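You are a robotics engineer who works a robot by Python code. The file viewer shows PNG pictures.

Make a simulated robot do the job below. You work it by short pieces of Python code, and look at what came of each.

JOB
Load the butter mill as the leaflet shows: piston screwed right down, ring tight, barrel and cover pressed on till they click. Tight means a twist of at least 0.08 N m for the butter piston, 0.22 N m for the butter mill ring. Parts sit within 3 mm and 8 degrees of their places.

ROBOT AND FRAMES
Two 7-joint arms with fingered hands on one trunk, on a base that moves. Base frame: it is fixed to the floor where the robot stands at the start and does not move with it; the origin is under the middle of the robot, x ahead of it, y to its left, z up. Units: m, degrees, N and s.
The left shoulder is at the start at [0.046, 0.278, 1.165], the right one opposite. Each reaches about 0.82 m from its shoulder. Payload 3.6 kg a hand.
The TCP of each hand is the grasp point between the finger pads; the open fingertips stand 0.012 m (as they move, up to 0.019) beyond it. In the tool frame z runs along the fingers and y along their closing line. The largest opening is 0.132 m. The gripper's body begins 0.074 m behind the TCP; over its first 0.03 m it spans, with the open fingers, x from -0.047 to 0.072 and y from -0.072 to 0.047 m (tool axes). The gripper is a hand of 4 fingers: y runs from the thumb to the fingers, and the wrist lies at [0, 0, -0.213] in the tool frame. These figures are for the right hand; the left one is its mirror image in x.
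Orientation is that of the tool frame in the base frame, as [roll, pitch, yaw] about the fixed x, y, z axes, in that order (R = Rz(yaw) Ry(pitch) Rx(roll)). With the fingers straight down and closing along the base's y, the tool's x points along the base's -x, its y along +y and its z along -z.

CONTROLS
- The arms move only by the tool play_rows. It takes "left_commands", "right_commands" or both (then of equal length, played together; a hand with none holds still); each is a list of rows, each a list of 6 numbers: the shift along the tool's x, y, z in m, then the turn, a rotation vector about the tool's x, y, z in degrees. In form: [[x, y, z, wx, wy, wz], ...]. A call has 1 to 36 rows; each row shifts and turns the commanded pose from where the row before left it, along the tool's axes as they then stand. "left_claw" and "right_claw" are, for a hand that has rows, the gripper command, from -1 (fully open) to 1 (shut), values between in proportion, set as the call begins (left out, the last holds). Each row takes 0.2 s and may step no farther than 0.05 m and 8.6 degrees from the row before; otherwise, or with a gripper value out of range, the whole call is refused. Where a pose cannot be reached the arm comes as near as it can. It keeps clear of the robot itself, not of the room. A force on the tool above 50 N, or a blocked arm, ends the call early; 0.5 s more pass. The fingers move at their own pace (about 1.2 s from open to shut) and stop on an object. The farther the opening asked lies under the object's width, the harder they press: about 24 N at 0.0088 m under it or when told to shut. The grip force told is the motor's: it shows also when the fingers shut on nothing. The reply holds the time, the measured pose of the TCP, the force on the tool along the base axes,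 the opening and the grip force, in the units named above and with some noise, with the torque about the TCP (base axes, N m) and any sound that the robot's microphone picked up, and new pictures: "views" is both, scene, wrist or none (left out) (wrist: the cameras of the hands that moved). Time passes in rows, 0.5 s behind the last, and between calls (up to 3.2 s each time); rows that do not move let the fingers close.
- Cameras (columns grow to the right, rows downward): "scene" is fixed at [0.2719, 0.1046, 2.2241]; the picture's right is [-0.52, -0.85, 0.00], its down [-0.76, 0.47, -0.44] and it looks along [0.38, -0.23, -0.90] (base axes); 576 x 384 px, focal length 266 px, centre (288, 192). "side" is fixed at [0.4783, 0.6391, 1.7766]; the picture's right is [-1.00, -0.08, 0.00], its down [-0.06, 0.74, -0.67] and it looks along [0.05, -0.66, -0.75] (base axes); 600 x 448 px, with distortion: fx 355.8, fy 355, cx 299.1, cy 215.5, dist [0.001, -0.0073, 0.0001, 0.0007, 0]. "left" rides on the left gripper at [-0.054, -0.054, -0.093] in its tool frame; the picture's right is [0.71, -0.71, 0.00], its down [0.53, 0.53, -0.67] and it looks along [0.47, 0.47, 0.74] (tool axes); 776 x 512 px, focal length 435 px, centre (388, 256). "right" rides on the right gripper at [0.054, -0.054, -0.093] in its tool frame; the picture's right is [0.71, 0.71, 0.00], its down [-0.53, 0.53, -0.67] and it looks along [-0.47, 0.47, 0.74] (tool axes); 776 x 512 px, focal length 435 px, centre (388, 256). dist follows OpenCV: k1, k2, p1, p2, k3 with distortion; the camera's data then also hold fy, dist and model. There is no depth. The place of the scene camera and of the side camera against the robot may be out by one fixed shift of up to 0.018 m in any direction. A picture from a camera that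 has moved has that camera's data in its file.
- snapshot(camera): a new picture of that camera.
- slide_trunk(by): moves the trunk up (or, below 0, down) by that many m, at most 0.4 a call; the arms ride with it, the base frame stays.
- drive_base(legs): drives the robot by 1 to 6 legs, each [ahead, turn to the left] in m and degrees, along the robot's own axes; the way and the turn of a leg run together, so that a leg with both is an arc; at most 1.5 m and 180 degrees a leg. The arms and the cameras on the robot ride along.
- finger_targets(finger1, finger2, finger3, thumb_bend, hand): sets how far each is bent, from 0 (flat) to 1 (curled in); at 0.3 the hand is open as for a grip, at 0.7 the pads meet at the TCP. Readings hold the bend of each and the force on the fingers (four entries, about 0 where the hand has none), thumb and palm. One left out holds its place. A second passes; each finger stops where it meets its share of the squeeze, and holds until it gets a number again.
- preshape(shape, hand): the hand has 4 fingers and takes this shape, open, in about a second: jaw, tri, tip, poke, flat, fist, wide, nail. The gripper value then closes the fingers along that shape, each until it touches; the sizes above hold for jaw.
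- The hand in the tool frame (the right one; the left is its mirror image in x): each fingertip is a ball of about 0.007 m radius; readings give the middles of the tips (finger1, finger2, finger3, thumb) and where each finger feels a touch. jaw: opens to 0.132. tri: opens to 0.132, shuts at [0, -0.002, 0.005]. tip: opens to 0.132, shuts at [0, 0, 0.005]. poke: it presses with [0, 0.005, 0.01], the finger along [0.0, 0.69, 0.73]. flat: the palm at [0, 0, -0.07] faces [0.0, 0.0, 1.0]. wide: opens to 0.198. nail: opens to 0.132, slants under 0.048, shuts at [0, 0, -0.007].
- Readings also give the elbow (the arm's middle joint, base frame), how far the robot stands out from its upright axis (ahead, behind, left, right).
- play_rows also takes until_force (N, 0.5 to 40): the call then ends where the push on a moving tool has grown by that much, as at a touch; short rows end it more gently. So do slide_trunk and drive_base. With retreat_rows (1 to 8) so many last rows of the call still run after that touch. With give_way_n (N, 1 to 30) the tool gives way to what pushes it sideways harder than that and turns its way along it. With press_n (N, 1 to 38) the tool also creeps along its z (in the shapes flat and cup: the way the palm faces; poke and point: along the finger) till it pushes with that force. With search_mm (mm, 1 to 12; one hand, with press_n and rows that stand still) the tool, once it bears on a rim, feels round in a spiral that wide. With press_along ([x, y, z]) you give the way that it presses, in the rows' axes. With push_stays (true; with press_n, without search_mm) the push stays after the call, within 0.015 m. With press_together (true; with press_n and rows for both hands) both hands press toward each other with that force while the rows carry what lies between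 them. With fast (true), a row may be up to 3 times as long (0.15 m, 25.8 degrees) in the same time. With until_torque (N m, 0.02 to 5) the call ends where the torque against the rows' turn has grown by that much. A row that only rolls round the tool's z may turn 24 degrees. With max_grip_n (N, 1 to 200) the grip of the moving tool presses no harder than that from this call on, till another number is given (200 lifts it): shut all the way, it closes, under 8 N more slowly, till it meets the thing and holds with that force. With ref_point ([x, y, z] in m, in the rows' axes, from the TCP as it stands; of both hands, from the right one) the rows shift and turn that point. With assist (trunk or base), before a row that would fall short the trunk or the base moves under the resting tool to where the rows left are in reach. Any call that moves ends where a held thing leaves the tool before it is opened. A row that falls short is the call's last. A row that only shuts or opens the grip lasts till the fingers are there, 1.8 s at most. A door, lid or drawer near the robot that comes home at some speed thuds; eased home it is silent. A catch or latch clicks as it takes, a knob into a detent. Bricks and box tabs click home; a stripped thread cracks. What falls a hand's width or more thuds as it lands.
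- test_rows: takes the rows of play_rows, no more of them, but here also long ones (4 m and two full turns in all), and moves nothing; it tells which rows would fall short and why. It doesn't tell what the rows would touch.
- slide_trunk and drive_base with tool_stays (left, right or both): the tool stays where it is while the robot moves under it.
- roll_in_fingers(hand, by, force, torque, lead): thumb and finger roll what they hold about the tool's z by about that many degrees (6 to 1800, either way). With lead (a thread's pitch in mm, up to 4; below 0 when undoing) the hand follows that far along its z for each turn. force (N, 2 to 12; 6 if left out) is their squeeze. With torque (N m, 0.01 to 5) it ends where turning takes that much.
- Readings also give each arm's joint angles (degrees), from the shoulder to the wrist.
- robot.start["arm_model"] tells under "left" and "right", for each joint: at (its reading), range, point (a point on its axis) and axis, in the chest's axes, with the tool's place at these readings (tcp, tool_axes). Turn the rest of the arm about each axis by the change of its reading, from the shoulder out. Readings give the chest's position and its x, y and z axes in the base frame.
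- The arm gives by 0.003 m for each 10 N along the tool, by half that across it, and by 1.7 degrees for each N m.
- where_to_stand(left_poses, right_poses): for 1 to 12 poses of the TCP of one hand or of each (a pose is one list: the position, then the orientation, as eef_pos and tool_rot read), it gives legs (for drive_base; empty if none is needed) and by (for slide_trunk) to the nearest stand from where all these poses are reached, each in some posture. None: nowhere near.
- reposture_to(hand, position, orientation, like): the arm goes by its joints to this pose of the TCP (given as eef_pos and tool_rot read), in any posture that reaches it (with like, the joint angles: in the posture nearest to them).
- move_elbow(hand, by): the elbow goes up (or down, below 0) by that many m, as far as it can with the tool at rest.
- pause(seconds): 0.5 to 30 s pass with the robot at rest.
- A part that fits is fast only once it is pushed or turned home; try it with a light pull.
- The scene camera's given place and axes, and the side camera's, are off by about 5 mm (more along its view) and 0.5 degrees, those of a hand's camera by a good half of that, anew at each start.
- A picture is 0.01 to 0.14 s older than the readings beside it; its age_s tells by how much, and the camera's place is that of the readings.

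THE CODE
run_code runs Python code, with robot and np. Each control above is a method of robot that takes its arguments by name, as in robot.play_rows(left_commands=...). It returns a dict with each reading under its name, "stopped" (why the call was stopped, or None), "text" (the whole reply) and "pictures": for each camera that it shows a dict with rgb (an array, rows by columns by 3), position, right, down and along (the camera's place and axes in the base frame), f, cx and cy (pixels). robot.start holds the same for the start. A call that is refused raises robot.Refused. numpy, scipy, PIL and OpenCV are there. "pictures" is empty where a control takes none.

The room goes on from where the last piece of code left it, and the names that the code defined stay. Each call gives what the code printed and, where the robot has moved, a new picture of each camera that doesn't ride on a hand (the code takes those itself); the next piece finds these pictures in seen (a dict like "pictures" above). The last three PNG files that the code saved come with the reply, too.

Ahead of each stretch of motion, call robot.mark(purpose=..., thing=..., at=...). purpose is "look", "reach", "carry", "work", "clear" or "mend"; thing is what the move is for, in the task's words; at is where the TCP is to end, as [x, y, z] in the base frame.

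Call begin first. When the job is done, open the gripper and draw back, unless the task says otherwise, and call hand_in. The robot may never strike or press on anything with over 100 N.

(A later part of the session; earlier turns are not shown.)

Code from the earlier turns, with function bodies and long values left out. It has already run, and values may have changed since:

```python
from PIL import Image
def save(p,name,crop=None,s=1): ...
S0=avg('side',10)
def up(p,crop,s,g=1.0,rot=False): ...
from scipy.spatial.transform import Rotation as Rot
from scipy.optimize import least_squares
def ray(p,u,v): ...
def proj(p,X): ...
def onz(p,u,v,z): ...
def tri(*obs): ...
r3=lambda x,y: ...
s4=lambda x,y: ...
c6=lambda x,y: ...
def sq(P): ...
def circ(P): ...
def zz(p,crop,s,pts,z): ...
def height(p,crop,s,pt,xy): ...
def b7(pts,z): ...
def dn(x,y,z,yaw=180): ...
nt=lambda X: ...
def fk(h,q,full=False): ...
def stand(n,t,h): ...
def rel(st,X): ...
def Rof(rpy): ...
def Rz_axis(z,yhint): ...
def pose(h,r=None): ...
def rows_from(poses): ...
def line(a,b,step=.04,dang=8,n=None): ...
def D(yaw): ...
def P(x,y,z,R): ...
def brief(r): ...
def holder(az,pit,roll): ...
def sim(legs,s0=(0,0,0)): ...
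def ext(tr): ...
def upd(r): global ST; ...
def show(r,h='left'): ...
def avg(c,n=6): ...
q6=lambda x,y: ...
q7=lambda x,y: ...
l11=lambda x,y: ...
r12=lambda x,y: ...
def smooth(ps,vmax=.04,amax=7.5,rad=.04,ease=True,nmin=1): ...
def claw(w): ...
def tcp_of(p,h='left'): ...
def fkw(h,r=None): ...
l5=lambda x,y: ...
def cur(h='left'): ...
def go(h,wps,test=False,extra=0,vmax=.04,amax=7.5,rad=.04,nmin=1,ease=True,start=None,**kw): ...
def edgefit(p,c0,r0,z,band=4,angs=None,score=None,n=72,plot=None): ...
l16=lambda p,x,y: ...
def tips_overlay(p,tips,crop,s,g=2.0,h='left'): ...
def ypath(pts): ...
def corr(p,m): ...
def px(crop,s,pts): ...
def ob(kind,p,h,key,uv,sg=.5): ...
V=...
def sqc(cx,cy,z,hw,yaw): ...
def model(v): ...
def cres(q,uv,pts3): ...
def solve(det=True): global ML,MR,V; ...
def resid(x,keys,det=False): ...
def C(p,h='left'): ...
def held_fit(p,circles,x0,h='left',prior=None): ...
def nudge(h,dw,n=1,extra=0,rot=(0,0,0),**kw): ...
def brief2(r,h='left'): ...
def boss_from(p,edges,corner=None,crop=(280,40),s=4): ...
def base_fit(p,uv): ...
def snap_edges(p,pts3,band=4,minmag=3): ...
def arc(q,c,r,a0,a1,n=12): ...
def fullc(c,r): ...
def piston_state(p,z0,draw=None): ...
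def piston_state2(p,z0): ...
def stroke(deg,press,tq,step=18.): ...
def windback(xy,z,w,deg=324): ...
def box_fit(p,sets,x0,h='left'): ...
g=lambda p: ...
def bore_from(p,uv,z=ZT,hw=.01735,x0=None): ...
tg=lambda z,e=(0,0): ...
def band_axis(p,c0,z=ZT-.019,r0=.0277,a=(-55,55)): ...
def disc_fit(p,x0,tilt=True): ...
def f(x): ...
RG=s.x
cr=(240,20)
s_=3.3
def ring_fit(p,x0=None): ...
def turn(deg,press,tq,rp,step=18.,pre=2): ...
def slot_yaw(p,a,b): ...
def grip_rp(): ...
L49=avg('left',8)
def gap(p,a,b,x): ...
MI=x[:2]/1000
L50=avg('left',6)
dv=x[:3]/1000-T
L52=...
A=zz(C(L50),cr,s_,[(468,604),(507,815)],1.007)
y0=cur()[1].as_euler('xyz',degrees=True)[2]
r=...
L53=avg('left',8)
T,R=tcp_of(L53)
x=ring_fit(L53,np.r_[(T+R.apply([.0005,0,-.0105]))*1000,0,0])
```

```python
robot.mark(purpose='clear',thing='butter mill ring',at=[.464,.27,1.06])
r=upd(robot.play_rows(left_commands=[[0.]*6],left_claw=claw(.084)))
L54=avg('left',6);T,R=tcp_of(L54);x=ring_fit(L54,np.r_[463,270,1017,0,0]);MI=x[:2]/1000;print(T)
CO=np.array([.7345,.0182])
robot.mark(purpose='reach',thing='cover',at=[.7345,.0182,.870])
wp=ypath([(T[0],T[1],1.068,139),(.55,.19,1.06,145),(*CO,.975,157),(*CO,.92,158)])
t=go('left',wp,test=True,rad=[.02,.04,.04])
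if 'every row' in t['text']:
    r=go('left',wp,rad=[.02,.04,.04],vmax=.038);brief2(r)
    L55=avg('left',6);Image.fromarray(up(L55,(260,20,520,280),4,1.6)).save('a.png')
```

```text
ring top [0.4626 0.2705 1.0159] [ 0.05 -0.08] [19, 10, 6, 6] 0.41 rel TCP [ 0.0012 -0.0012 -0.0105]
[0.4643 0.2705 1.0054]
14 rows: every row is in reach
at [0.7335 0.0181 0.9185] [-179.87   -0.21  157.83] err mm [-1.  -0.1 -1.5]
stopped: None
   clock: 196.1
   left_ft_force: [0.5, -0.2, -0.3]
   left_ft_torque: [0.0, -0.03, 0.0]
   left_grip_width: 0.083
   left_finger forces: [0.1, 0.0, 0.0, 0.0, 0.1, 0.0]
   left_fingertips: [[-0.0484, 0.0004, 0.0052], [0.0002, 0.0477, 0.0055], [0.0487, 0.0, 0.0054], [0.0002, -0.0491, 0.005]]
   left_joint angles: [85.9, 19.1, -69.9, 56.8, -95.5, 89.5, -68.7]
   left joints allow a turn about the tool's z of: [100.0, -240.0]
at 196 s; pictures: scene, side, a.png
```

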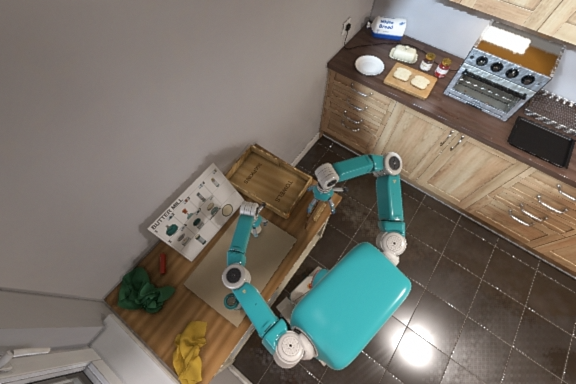

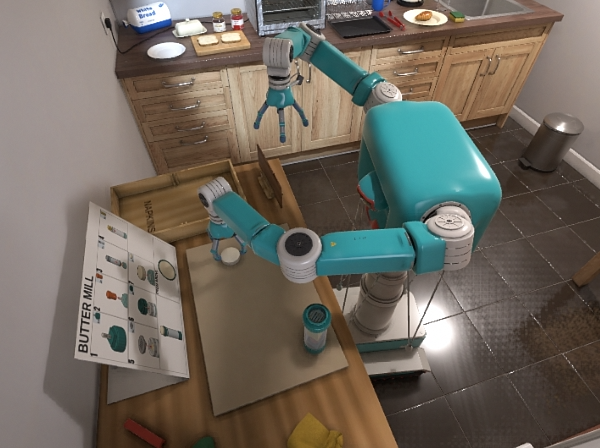

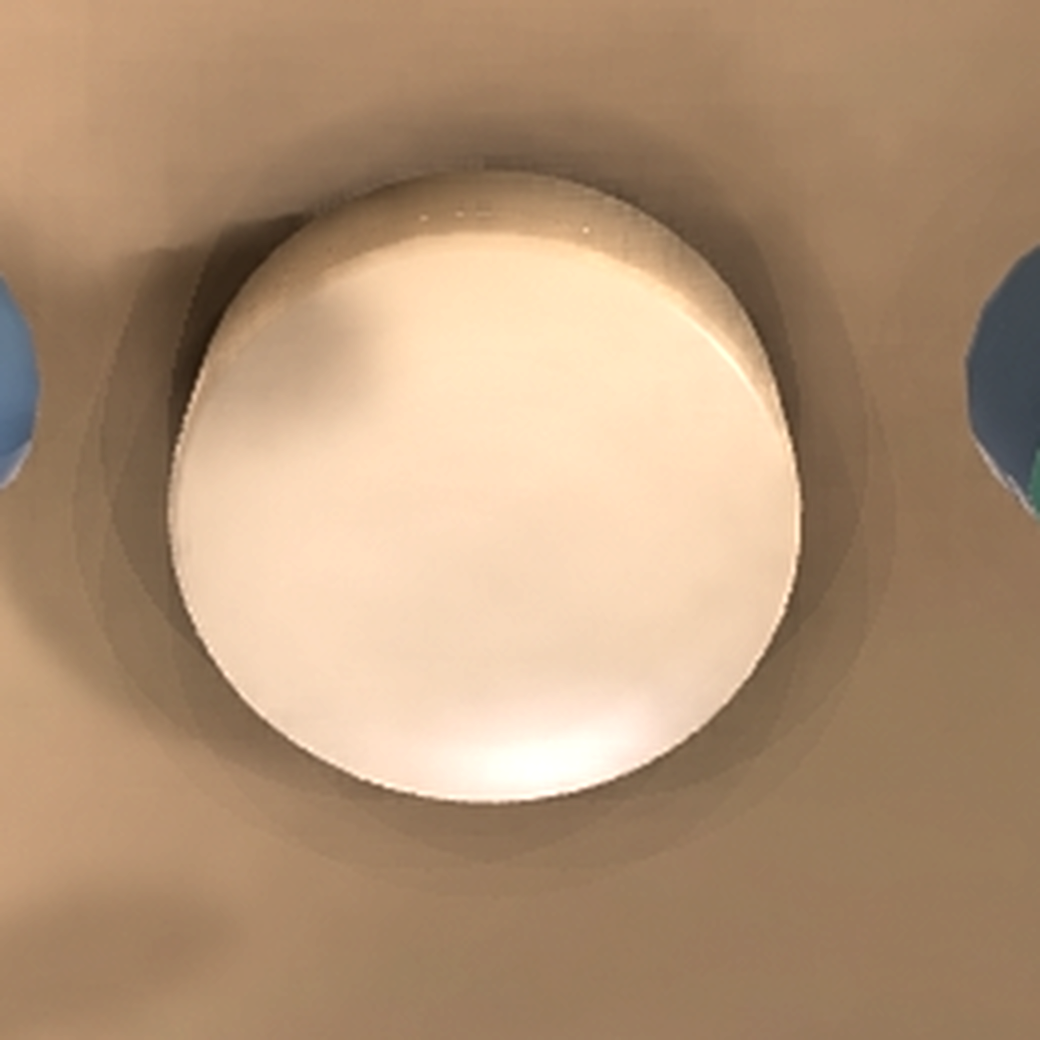

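```python
q=C(L55)
top=px((260,20),4,[(168,510),(200,640),(280,735),(380,785),(490,803),(600,783),(700,728),(775,630),(802,510),(730,345),(620,255),(480,228),(340,262)]);bot=px((260,20),4,[(235,310),(310,222),(400,180),(485,168),(580,183),(670,232),(740,315)])
s=least_squares(lambda x:np.r_[cres(q,top,fullc((x[0],x[1],x[2]),x[3])),cres(q,bot,fullc((x[0],x[1],V['zm']),x[3]))],[.7345,.018,.87,.029],x_scale=.001,loss='soft_l1');CV=s.x;print(CV,s.fun.round(1))
zt=CV[2]+.0005
r=go('left',[P(CV[0]-.0005,CV[1],.895,D(158)),P(CV[0]-.0005,CV[1],zt,D(158))],vmax=.018,rad=.01)
T,R=cur()
if -.003<T[2]-zt<.002 and np.linalg.norm(T[:2]-CV[:2])<.004:
    r=upd(robot.play_rows(left_commands=[[0.]*6]*2,left_claw=1.0));brief2(r);print(r.get('left_touch'),r['left_gripper_force'])
L56=avg('left',6);print(cur()[0]);Image.fromarray(up(L56,(220,60,560,400),3,1.6)).save('b.png')
```

```text
[0.7348 0.0193 0.8691 0.0291] [-0.1  0.1  0.5 -0.   0.2 -0.1  0.1 -0.2  0.4 -0.9  1.2  0.8 -0.3 -1.8 -0.   0.1  0.3  0.4 -0.2 -1.2]
at [0.7342 0.018  0.8704] [179.81   0.28 157.85] err mm [-0.1 -1.3  0.9]
stopped: None
   clock: 199.3
   left_ft_force: [-0.5, 0.6, 1.3]
   left_mean force: [0.03, -0.12, -0.01]
   left_ft_torque: [0.0, -0.02, 0.02]
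   left_grip_width: 0.0533
   left_finger forces: [20.1, 20.8, 20.4, 0.0, 22.5, 0.1]
   left_fingertips: [[-0.0323, -0.0002, 0.0053], [-0.0005, 0.0327, 0.0051], [0.0317, -0.0002, 0.004], [-0.0008, -0.0302, 0.0041]]
   left_joint angles: [82.1, 17.3, -72.3, 55.1, -98.1, 84.6, -69.3]
   left joints allow a turn about the tool's z of: [100.0, -240.0]
[[-0.0289, 0.0003, 0.0053], [-0.0002, 0.0289, 0.0052], [0.0287, -0.0003, 0.0037], [0.0002, -0.0283, 0.0041]] 24.1
[0.7343 0.0181 0.8707]
at 199 s; pictures: scene, side, b.png
```

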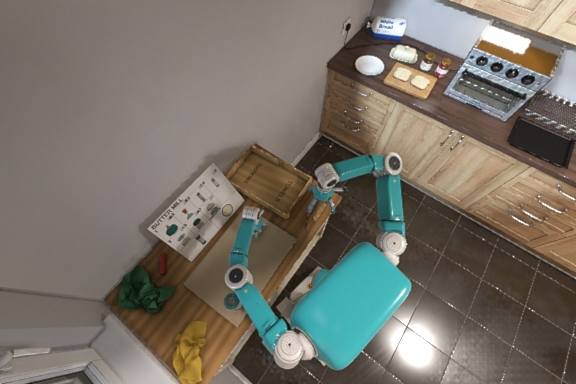

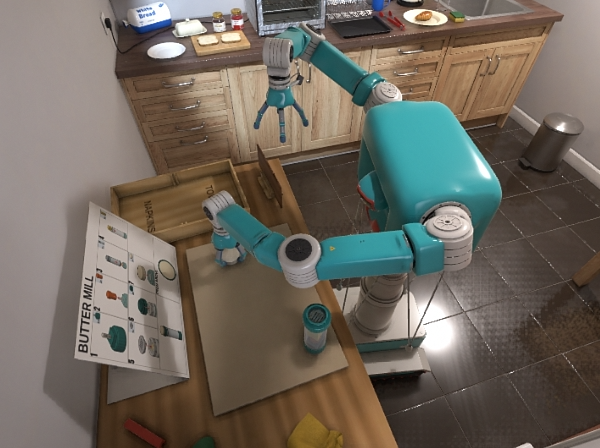

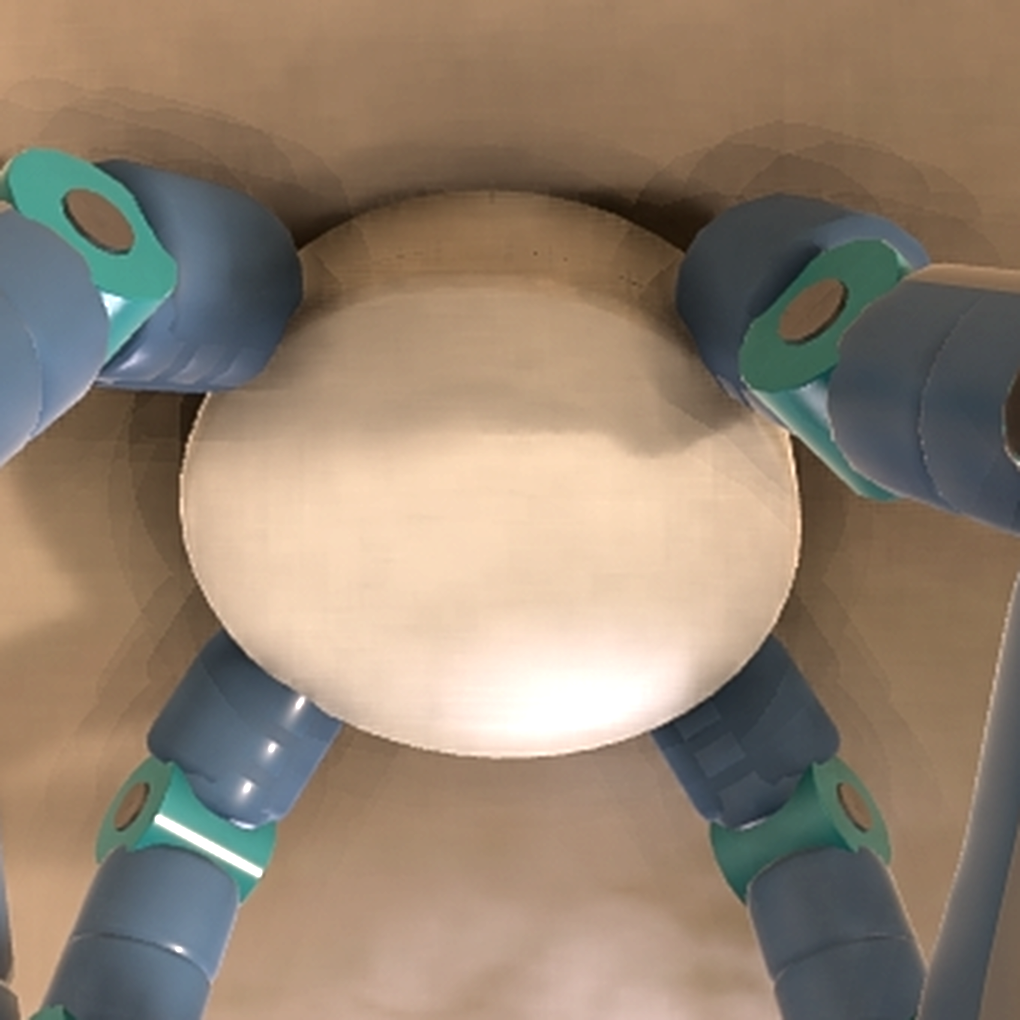

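```python
T,R=cur()
robot.mark(purpose='carry',thing='cover',at=[float(MI[0]),float(MI[1]),1.026])
off=D(158).apply([-.0002,.0007,0]);xy=MI-off[:2]
wp=ypath([(T[0],T[1],.94,158),(.55,.19,1.068,158),(*xy,1.068,158),(*xy,1.049,158)])
t=go('left',wp,test=True,rad=[.045,.05,.015])
if 'every row' in t['text']:
    r=go('left',wp,rad=[.045,.05,.015],vmax=.036,extra=1);brief2(r)
    L57=avg('left',8);Image.fromarray(up(L57,(240,20,540,340),3.3,1.6)).save('a.png')
```

```text
14 rows: every row is in reach
at [0.4637 0.2689 1.0469] [-179.89   -0.29  158.15] err mm [ 1.6 -1.  -2.1]
stopped: None
   clock: 202.9
   left_ft_force: [0.0, 0.5, -1.5]
   left_ft_torque: [0.04, 0.03, -0.03]
   left_grip_width: 0.0532
   left_finger forces: [20.3, 20.4, 20.4, 0.0, 22.1, 0.0]
   left_fingertips: [[-0.0316, -0.0002, 0.0034], [-0.0005, 0.0327, 0.0051], [0.0317, -0.0002, 0.004], [-0.0008, -0.0302, 0.0041]]
   left_joint angles: [69.8, 92.5, -48.5, 129.2, -70.8, 95.2, -65.9]
   left joints allow a turn about the tool's z of: [110.0, -240.0]
at 203 s; pictures: scene, side, a.png
```

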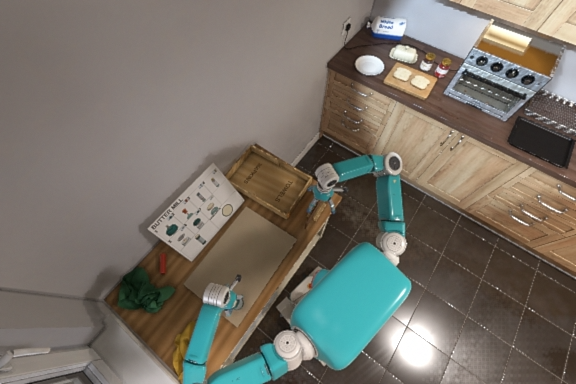

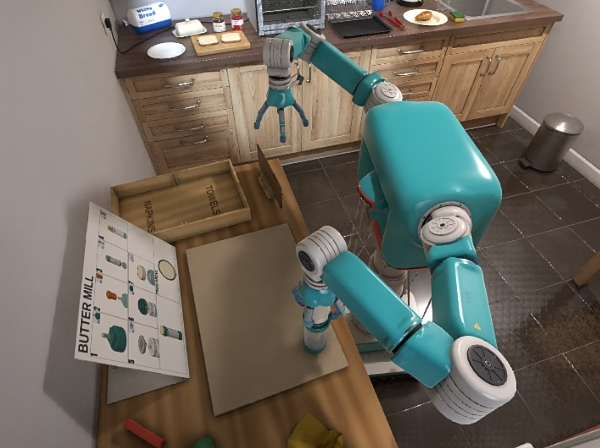

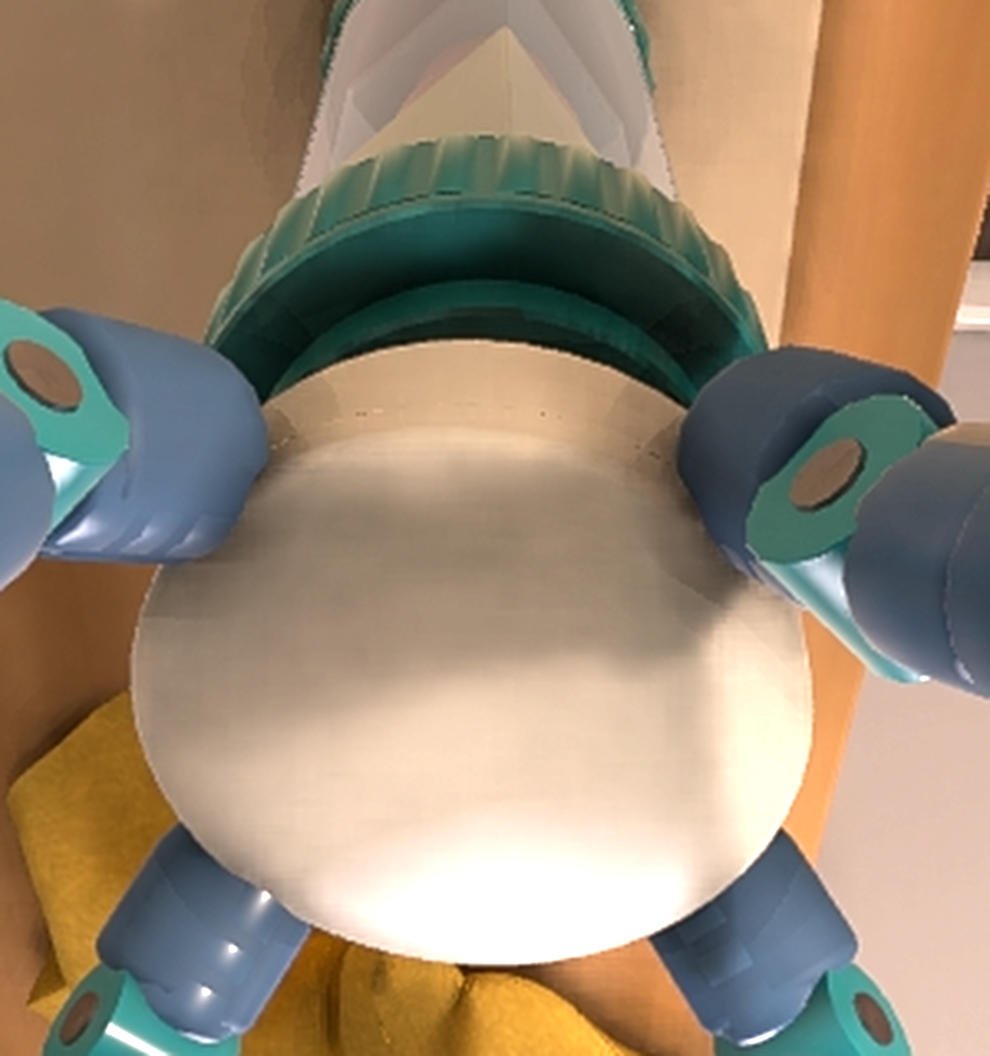

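```python
HC=CV[2]-V['zm']
def cover_fit(p,x0):
    q=C(p);x=np.array(x0,float)
    cv=lambda x,P_:x[:3]/1000+Rot.from_rotvec(np.radians([x[3],x[4],0])).apply(P_)
    for band in (6,3,2):
        c=x[:3]/1000
        spec=[(0,CV[3],(152,208,14)),(0,CV[3],(72,112,10)),(0,CV[3],(-112,-72,10)),(-HC,CV[3],(-32,32,16))]
        E=[snap_edges(q,cv(x,arc(q,c+[0,0,dz],r_,*a)-c),band,1.5) for dz,r_,a in spec]
        f=lambda x:np.concatenate([cres(q,e,cv(x,fullc((0,0,dz),r_))) for e,(dz,r_,a) in zip(E,spec) if len(e)]+[x[3:]*.05])
        s=least_squares(f,x,loss='soft_l1',f_scale=.5);x=s.x
    T,R=tcp_of(p);print('cover top',x[:3]/1000,x[3:].round(2),[len(e) for e in E],np.std(s.fun).round(2),'rel TCP',R.inv().apply(x[:3]/1000-T),'sd',np.sqrt(np.diag(np.linalg.pinv(s.jac.T@s.jac))).round(2));return x
for p in (L55,L56): cover_fit(p,np.r_[CV[:3]*1000,0,0])
T,R=tcp_of(L57);x=cover_fit(L57,np.r_[(T+R.apply([0,.0005,.0015]))*1000,0,0])
q=C(L57)
E1=px(cr,s_,[(225,325),(275,262),(360,215),(420,199),(480,194),(545,199),(610,218),(690,268),(745,335)]);E2=px(cr,s_,[(300,362),(360,313),(420,288),(480,280),(545,288),(610,313),(680,368)])
s=least_squares(lambda y:np.r_[cres(q,E1,fullc((y[0],y[1],1.0165+RG[3]-RG[5]),RG[4]))],MI,x_scale=.001);print('ring',s.x,s.fun.round(1));RA=s.x
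s=least_squares(lambda y:cres(q,E2,fullc((y[0],y[1],y[2]),RG[6])),np.r_[MI,1.0105],x_scale=.001);print('collar foot',s.x,s.fun.round(1))
Image.fromarray(np.hstack([up(L56,(260,100,520,330),2.4,1.6),up(L57,(260,100,520,330),2.4,1.6)])).save('a.png')
```

```text
cover top [0.7347 0.0194 0.8688] [0.25 0.19] [14, 10, 10, 16] 0.42 rel TCP [-0.0008  0.0017  0.0496] sd [0.17 0.17 0.45 1.08 1.19]
cover top [0.7348 0.0184 0.8714] [-0.49  2.83] [14, 10, 10, 15] 0.14 rel TCP [-0.0003  0.0004 -0.0006] sd [0.13 0.12 0.25 0.52 0.61]
cover top [0.4644 0.2691 1.0474] [-0.57  4.15] [14, 10, 10, 16] 0.12 rel TCP [-0.0006  0.0005 -0.0005] sd [0.13 0.12 0.24 0.53 0.6 ]
ring [0.4635 0.2688] [-1.8  0.4  0.3  0.2  0.2  0.5  0.5 -0.2 -1.4]
collar foot [0.4624 0.27   1.0077] [-0.2 -0.   0.3  0.2 -0.2 -0.4  0.3]
at 203 s; pictures: a.png
```

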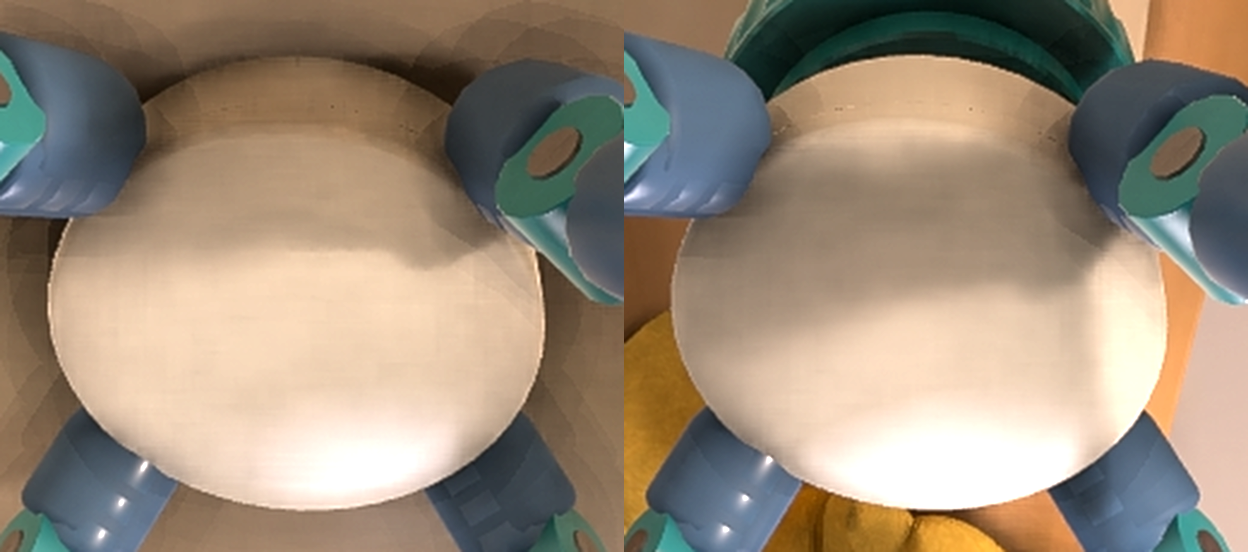

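```python
T,R=tcp_of(L57);Rc=Rot.from_rotvec(np.radians([x[3],x[4],0]));cb=x[:3]/1000+Rc.apply([0,0,-HC]);cbT=R.inv().apply(cb-T);ctT=R.inv().apply(x[:3]/1000-T);print(cb,cbT)
Rt=Rc.inv()*R;RA=np.array([.4631,.2692])
tg=lambda z:(np.r_[RA,z]-Rt.apply(cbT),Rt)
T,R=cur();ps=[(T,R)]+line((T,R),tg(1.025),n=2)+[tg(1.0205)]
r=upd(robot.play_rows(left_commands=rows_from(ps),until_force=3));print(r['stopped'],r['left_ft_force'])
L58=avg('left',8);T,R=tcp_of(L58);x=cover_fit(L58,np.r_[(T+R.apply(ctT))*1000,0,0]);print('bottom',T+R.apply(cbT))
q=C(L58);y=RA.copy();zs=1.0165+RG[3]-RG[5]
for band in (4,2):
    E=snap_edges(q,arc(q,(y[0],y[1],zs),RG[4],-50,50,24),band,1.5);y=least_squares(lambda y:cres(q,E,fullc((y[0],y[1],zs),RG[4])),y,x_scale=.001,loss='soft_l1',f_scale=.5).x
print('ring',y,len(E))
Image.fromarray(up(L58,(240,20,540,340),3.3,1.6)).save('a.png')
```

```text
[0.4633 0.269  1.0324] [ 0.0003 -0.      0.0144]
None [-0.3, -0.2, 0.0]
cover top [0.4609 0.2688 1.0358] [-0.2   0.11] [14, 10, 10, 15] 0.18 rel TCP [-0.0006  0.0005 -0.0005] sd [0.12 0.13 0.26 0.52 0.64]
bottom [0.4609 0.2687 1.0208]
ring [0.4622 0.2691] 18
at 204 s; pictures: scene, side, a.png
```

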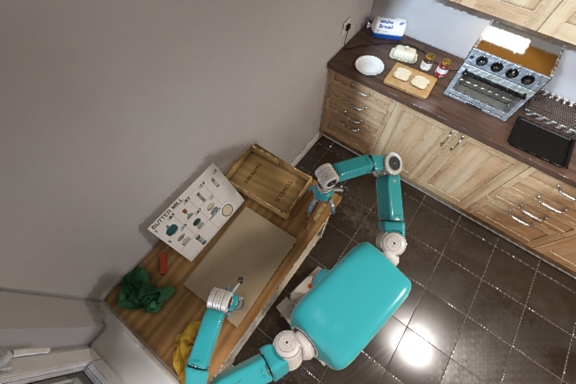

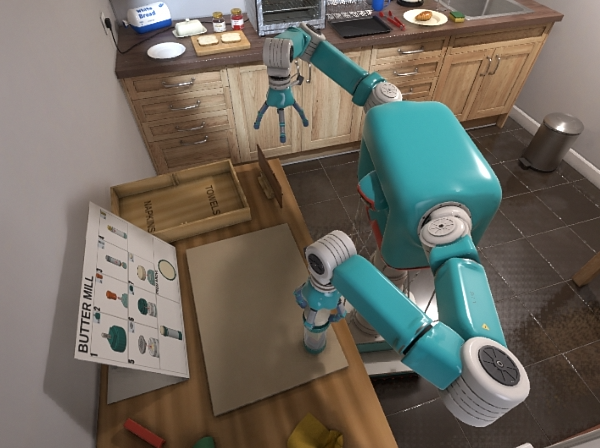

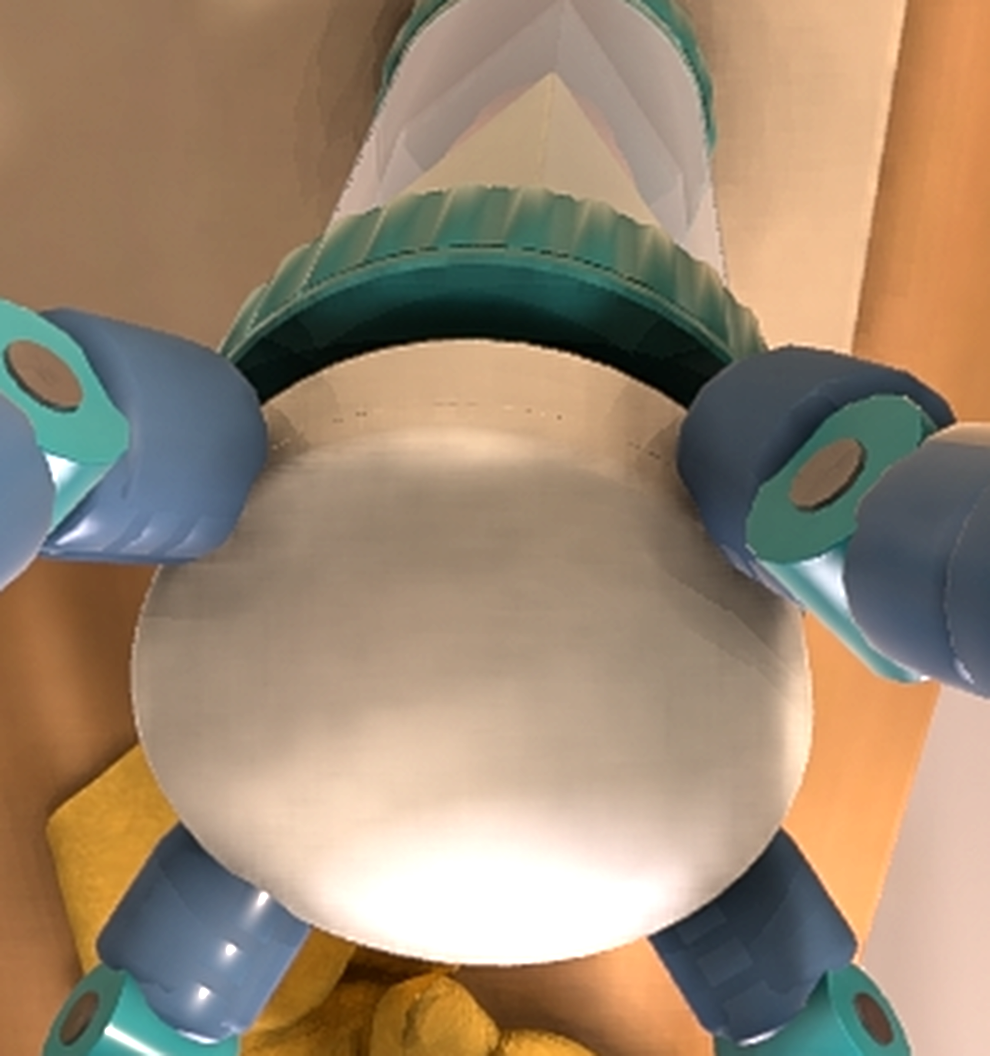

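```python
T,R=cur()
d=lambda v:[float(x) for x in R.inv().apply(v)]
rows=[d([.0011,.0004,-.001])+[0,0,0]]+[d([0,0,-.0015])+[0,0,0]]*11
r=upd(robot.play_rows(left_commands=rows,until_force=5));brief2(r)
def cover_vs_ring(p):
    T,R=tcp_of(p);x=cover_fit(p,np.r_[(T+R.apply(ctT))*1000,0,0]);q=C(p);y=x[:2]/1000
    for band in (4,2):
        E=snap_edges(q,arc(q,(y[0],y[1],zs),RG[4],-50,50,24),band,1.5);y=least_squares(lambda y:cres(q,E,fullc((y[0],y[1],zs),RG[4])),y,x_scale=.001,loss='soft_l1',f_scale=.5).x
    print('cover bottom z',x[2]/1000-HC,'ring',y,len(E));return x
L59=avg('left',8);x=cover_vs_ring(L59)
Image.fromarray(up(L59,(240,20,540,340),3.3,1.6)).save('a.png')
```

```text
stopped: stopped in row 10 (left hand): the force on the tool changed by as much as was asked; the commanded pose now lies on the row's line, as far along as the tool got
   clock: 206.5
   left_ft_force: [-0.6, -1.5, 1.0]
   left_ft_torque: [0.02, 0.03, 0.01]
   left_grip_width: 0.0533
   left_finger forces: [20.5, 21.7, 21.2, 0.0, 22.9, 0.0]
   left_fingertips: [[-0.0316, -0.0002, 0.0034], [0.0002, 0.0323, 0.0037], [0.0317, -0.0002, 0.004], [-0.0001, -0.0323, 0.0036]]
   left_joint angles: [65.7, 95.6, -48.6, 134.1, -76.3, 88.2, -65.2]
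   left joints allow a turn about the tool's z of: [100.0, -230.0]
   heard: snap
   stopped in row 10 (left hand): the force on the tool changed by as much as was asked; the commanded pose now lies on the row's line, as far along as the tool got
cover top [0.4624 0.2705 1.026 ] [0.37 0.07] [14, 10, 10, 15] 0.23 rel TCP [-0.0007  0.0004 -0.0007] sd [0.12 0.13 0.25 0.51 0.64]
cover bottom z 1.0110450219858653 ring [0.4623 0.2702] 16
at 206 s; pictures: scene, side, a.png
```

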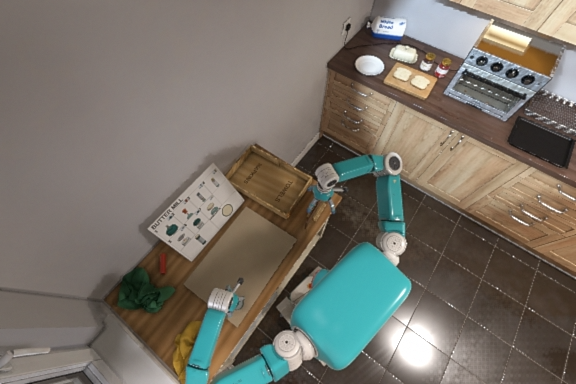

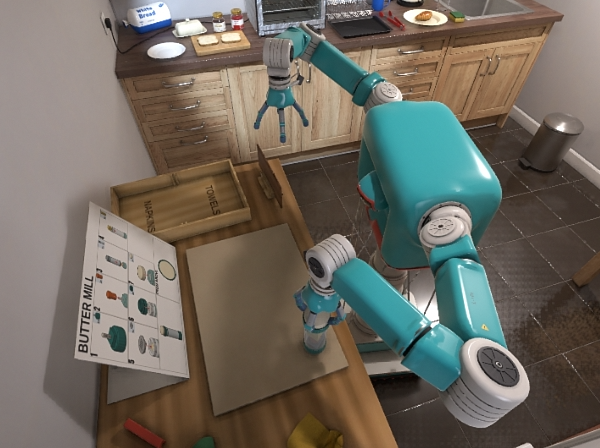

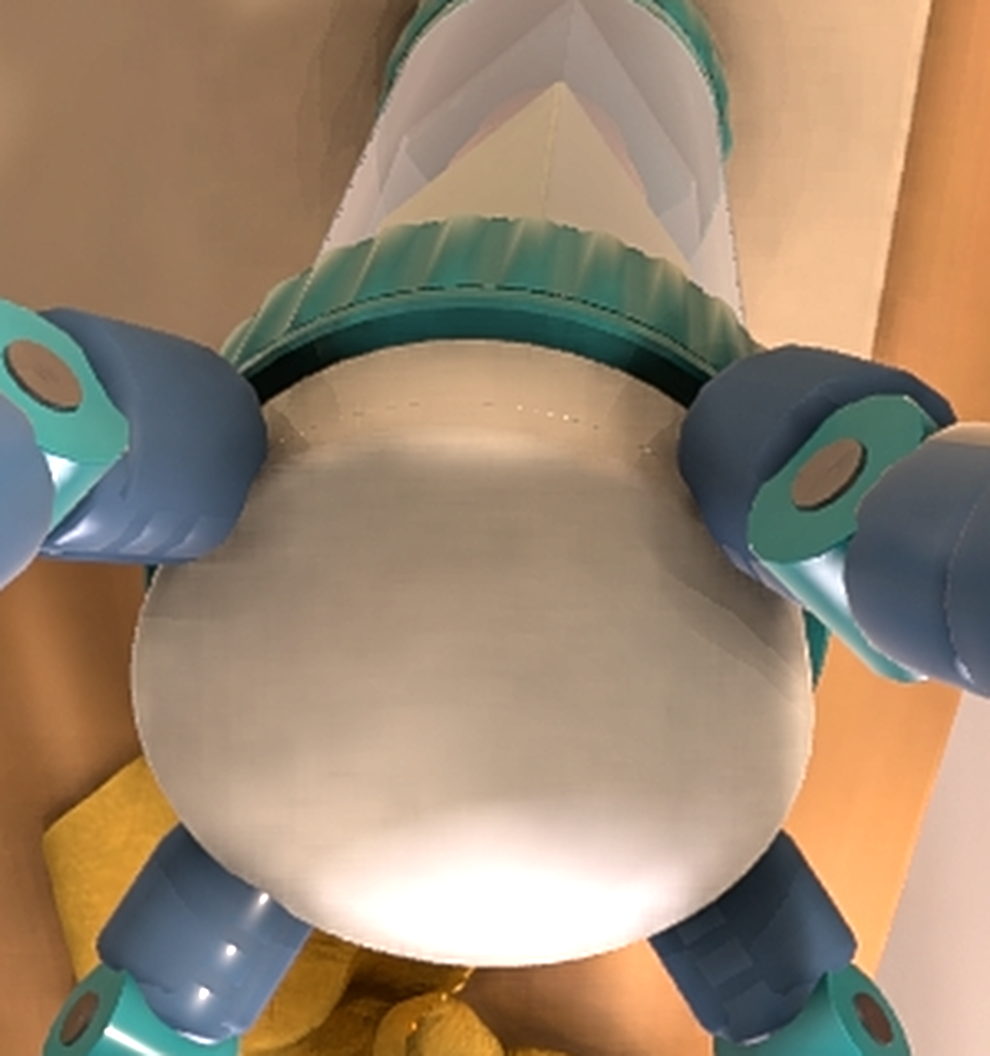

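```python
robot.mark(purpose='work',thing='cover',at=[.4625,.2703,1.025])
r=nudge('left',[0,0,-.012],n=8,until_force=16);brief2(r)
L60=avg('left',6);x=cover_vs_ring(L60)
r=nudge('left',[0,0,.004],n=4,extra=3);brief2(r)
L61=avg('left',6);x=cover_vs_ring(L61)
Image.fromarray(np.hstack([up(L60,(270,0,510,200),2.6,1.6),up(L61,(270,0,510,200),2.6,1.6)])).save('a.png')
```

```text
moved [ 0.1 -0.7  0.9] at [0.4618 0.2697 1.0261] [177.83   3.78 158.14]
stopped: stopped in row 7 (left hand): the force on the tool changed by as much as was asked; the commanded pose now lies on the row's line, as far along as the tool got
   clock: 208.4
   left_ft_force: [-0.5, -0.9, 5.7]
   left_ft_torque: [-0.03, 0.04, 0.0]
   left_grip_width: 0.0534
   left_finger forces: [21.8, 22.3, 22.6, 0.0, 23.9, 0.1]
   left_fingertips: [[-0.0316, -0.0002, 0.0034], [0.0002, 0.0323, 0.0037], [0.0317, -0.0002, 0.004], [0.0, -0.0311, 0.0038]]
   left_joint angles: [65.4, 95.7, -48.5, 134.1, -76.4, 87.9, -65.4]
   left joints allow a turn about the tool's z of: [100.0, -230.0]
   stopped in row 7 (left hand): the force on the tool changed by as much as was asked; the commanded pose now lies on the row's line, as far along as the tool got
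cover top [0.4625 0.2697 1.0273] [ 0.26 -0.02] [14, 10, 10, 16] 0.27 rel TCP [-0.0007  0.0003 -0.0011] sd [0.12 0.12 0.25 0.51 0.64]
cover bottom z 1.0122703779937332 ring [0.4622 0.2698] 18
moved [ 1.2 -0.2 -0.2] at [0.4631 0.2694 1.026 ] [177.86   3.61 158.16]
stopped: None
   clock: 210.3
   left_ft_force: [0.6, -0.7, -4.4]
   left_mean force: [0.06, 0.13, -3.36]
   left_ft_torque: [0.0, -0.01, 0.02]
   left_grip_width: 0.0534
   left_finger forces: [21.1, 21.8, 22.7, 0.0, 23.2, 0.0]
   left_fingertips: [[-0.0316, -0.0002, 0.0034], [0.0002, 0.0323, 0.0037], [0.0317, -0.0002, 0.004], [0.0, -0.0311, 0.0038]]
   left_joint angles: [65.6, 95.4, -48.4, 133.9, -76.2, 88.4, -65.2]
   left joints allow a turn about the tool's z of: [100.0, -230.0]
cover top [0.4638 0.2696 1.0266] [0.1  0.44] [14, 10, 10, 15] 0.2 rel TCP [-0.0007  0.0004 -0.0006] sd [0.12 0.13 0.26 0.52 0.65]
cover bottom z 1.0115898486346184 ring [0.4635 0.2694] 17
at 210 s; pictures: scene, side, a.png
```

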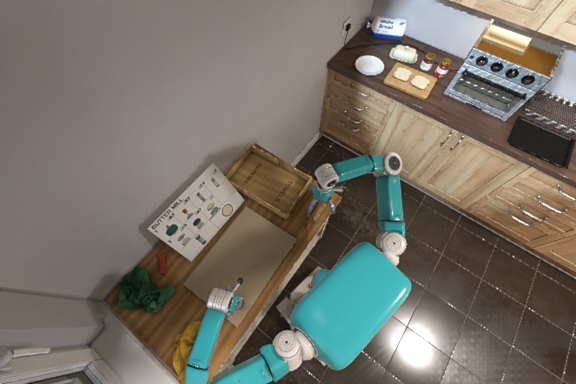

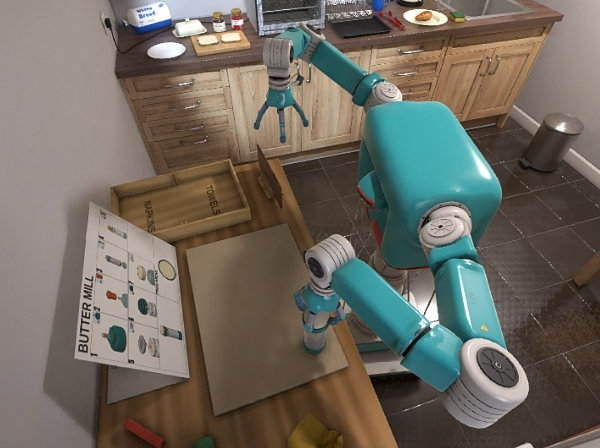

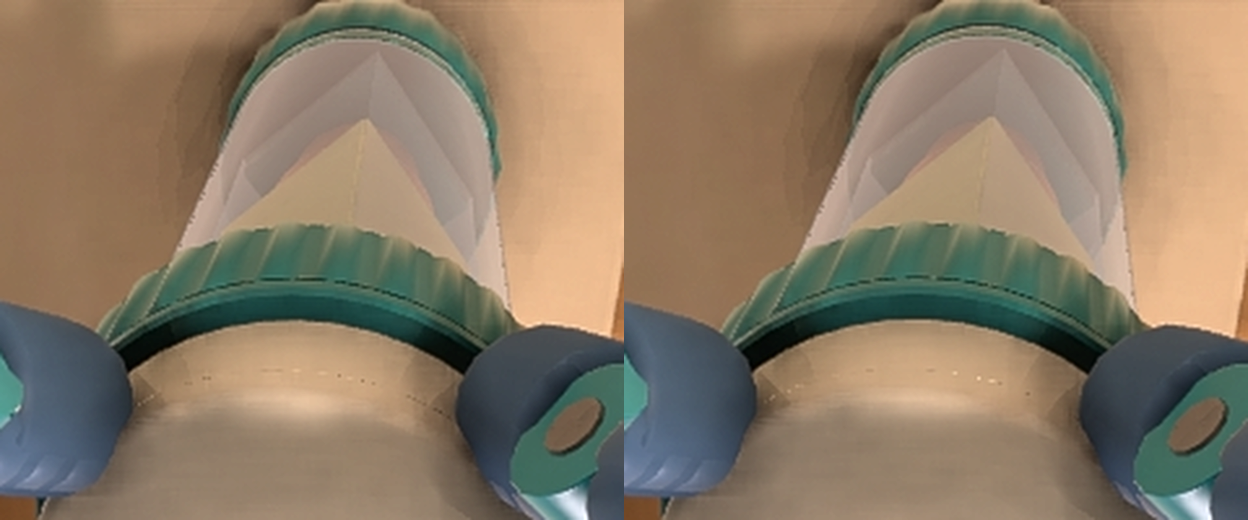

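```python
r=nudge('left',[0,0,-.006],n=4,until_force=3.5);brief2(r)
robot.mark(purpose='clear',thing='butter mill',at=[.50,.21,1.13])
r=upd(robot.play_rows(left_commands=[[0.]*6],left_claw=claw(.095)));brief2(r)
L62=avg('left',6);T,R=tcp_of(L62);x=cover_vs_ring(L62)
wp=[P(T[0],T[1],1.085,D(158)*Rot.identity()),P(.515,.175,1.135,D(160))]
t=go('left',wp,test=True,rad=.025)
Image.fromarray(up(L62,(240,0,540,340),3.2,1.6)).save('a.png')
```

```text
moved [-0.6  0.8 -0.7] at [0.4625 0.2702 1.0253] [177.77   3.61 158.1 ]
stopped: stopped in row 4 (left hand): the force on the tool changed by as much as was asked; the commanded pose now lies on the row's line, as far along as the tool got
   clock: 211.6
   left_ft_force: [0.1, -1.1, 1.8]
   left_ft_torque: [0.04, 0.04, 0.0]
   left_grip_width: 0.0534
   left_finger forces: [21.3, 22.2, 22.0, 0.0, 23.4, 0.1]
   left_fingertips: [[-0.0316, -0.0002, 0.0034], [0.0002, 0.0323, 0.0037], [0.0317, -0.0002, 0.004], [0.0, -0.0311, 0.0038]]
   left_joint angles: [65.5, 95.3, -48.4, 134.0, -76.4, 88.4, -65.2]
   left joints allow a turn about the tool's z of: [100.0, -230.0]
   stopped in row 4 (left hand): the force on the tool changed by as much as was asked; the commanded pose now lies on the row's line, as far along as the tool got
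stopped: None
   clock: 213.1
   left_ft_force: [-0.3, -0.6, -0.4]
   left_mean force: [0.14, -0.41, 0.89]
   left_ft_torque: [-0.02, 0.01, -0.04]
   left_grip_width: 0.0912
   left_finger forces: [0.1, 0.0, 0.1, 0.1, 0.1, 0.1]
   left_fingertips: [[-0.0548, -0.0003, 0.0048], [-0.0003, 0.0539, 0.0051], [0.0533, -0.0003, 0.0056], [0.0002, -0.0539, 0.0053]]
   left_joint angles: [65.4, 95.4, -48.4, 134.0, -76.4, 88.2, -65.2]
   left joints allow a turn about the tool's z of: [100.0, -230.0]
cover top [0.462  0.2685 1.0258] [0.71 0.09] [14, 10, 10, 16] 0.15 rel TCP [-0.0006 -0.0016 -0.0014] sd [0.12 0.12 0.23 0.51 0.64]
cover bottom z 1.0107611073780833 ring [0.4624 0.2683] 21
6 rows: every row is in reach
at 213 s; pictures: scene, side, a.png
```

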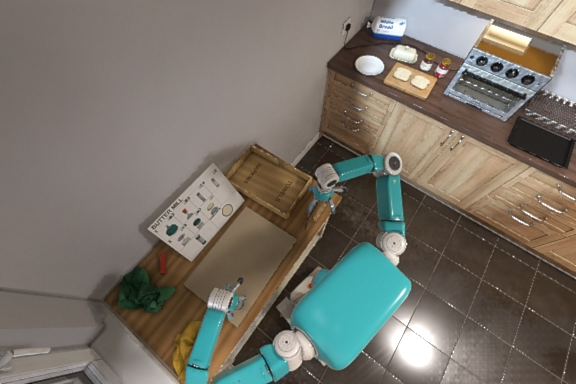

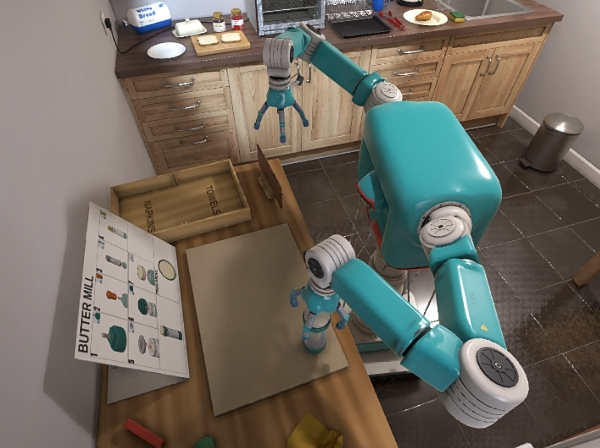

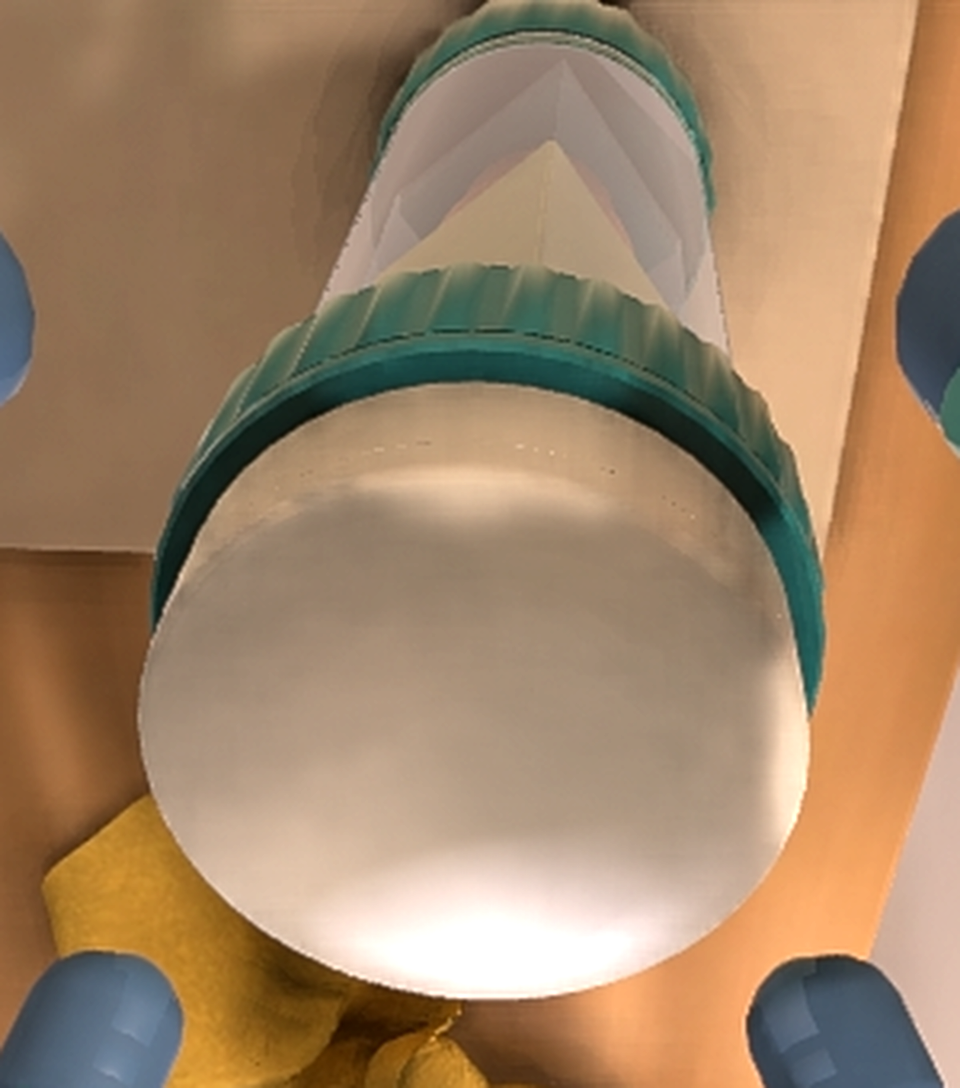

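```python
robot.mark(purpose='clear',thing='butter mill',at=[.515,.15,1.125])
wp=[P(T[0],T[1],1.085,D(158)),P(.515,.15,1.125,D(160))]
r=go('left',wp,rad=.025,vmax=.032,w=.132);brief2(r)
L63=avg('left',6);S1=avg('side',6);C1=avg('scene',6)
save(L63,'a.png',s=1.5)
u=proj(C(L63),[.4625,.269,.95]).astype(int);Image.fromarray(up(L63,(max(u[0]-90,0),max(u[1]-130,0),u[0]+90,u[1]+150),3.6,1.7,True)).save('b.png')
Image.fromarray(np.hstack([up(S0,(60,130,380,448),2),up(S1,(60,130,380,448),2)])).save('c.png')
```

```text
at [0.5161 0.15   1.1251] [179.79  -0.3  159.64] err mm [ 1.1 -0.   0.1]
stopped: None
   clock: 215.2
   left_ft_force: [-0.1, -0.4, 0.3]
   left_ft_torque: [0.0, -0.02, 0.01]
   left_grip_width: 0.1319
   left_finger forces: [0.1, 0.0, 0.0, 0.1, 0.1, 0.0]
   left_fingertips: [[-0.0727, -0.0002, 0.0046], [-0.0002, 0.0733, 0.0049], [0.0728, -0.0002, 0.0047], [0.0005, -0.0726, 0.0047]]
   left_joint angles: [96.0, 67.6, -57.9, 117.0, -64.3, 103.3, -45.0]
   left joints allow a turn about the tool's z of: [130.0, -230.0]
at 215 s; pictures: scene, side, a.png, b.png, c.png
```

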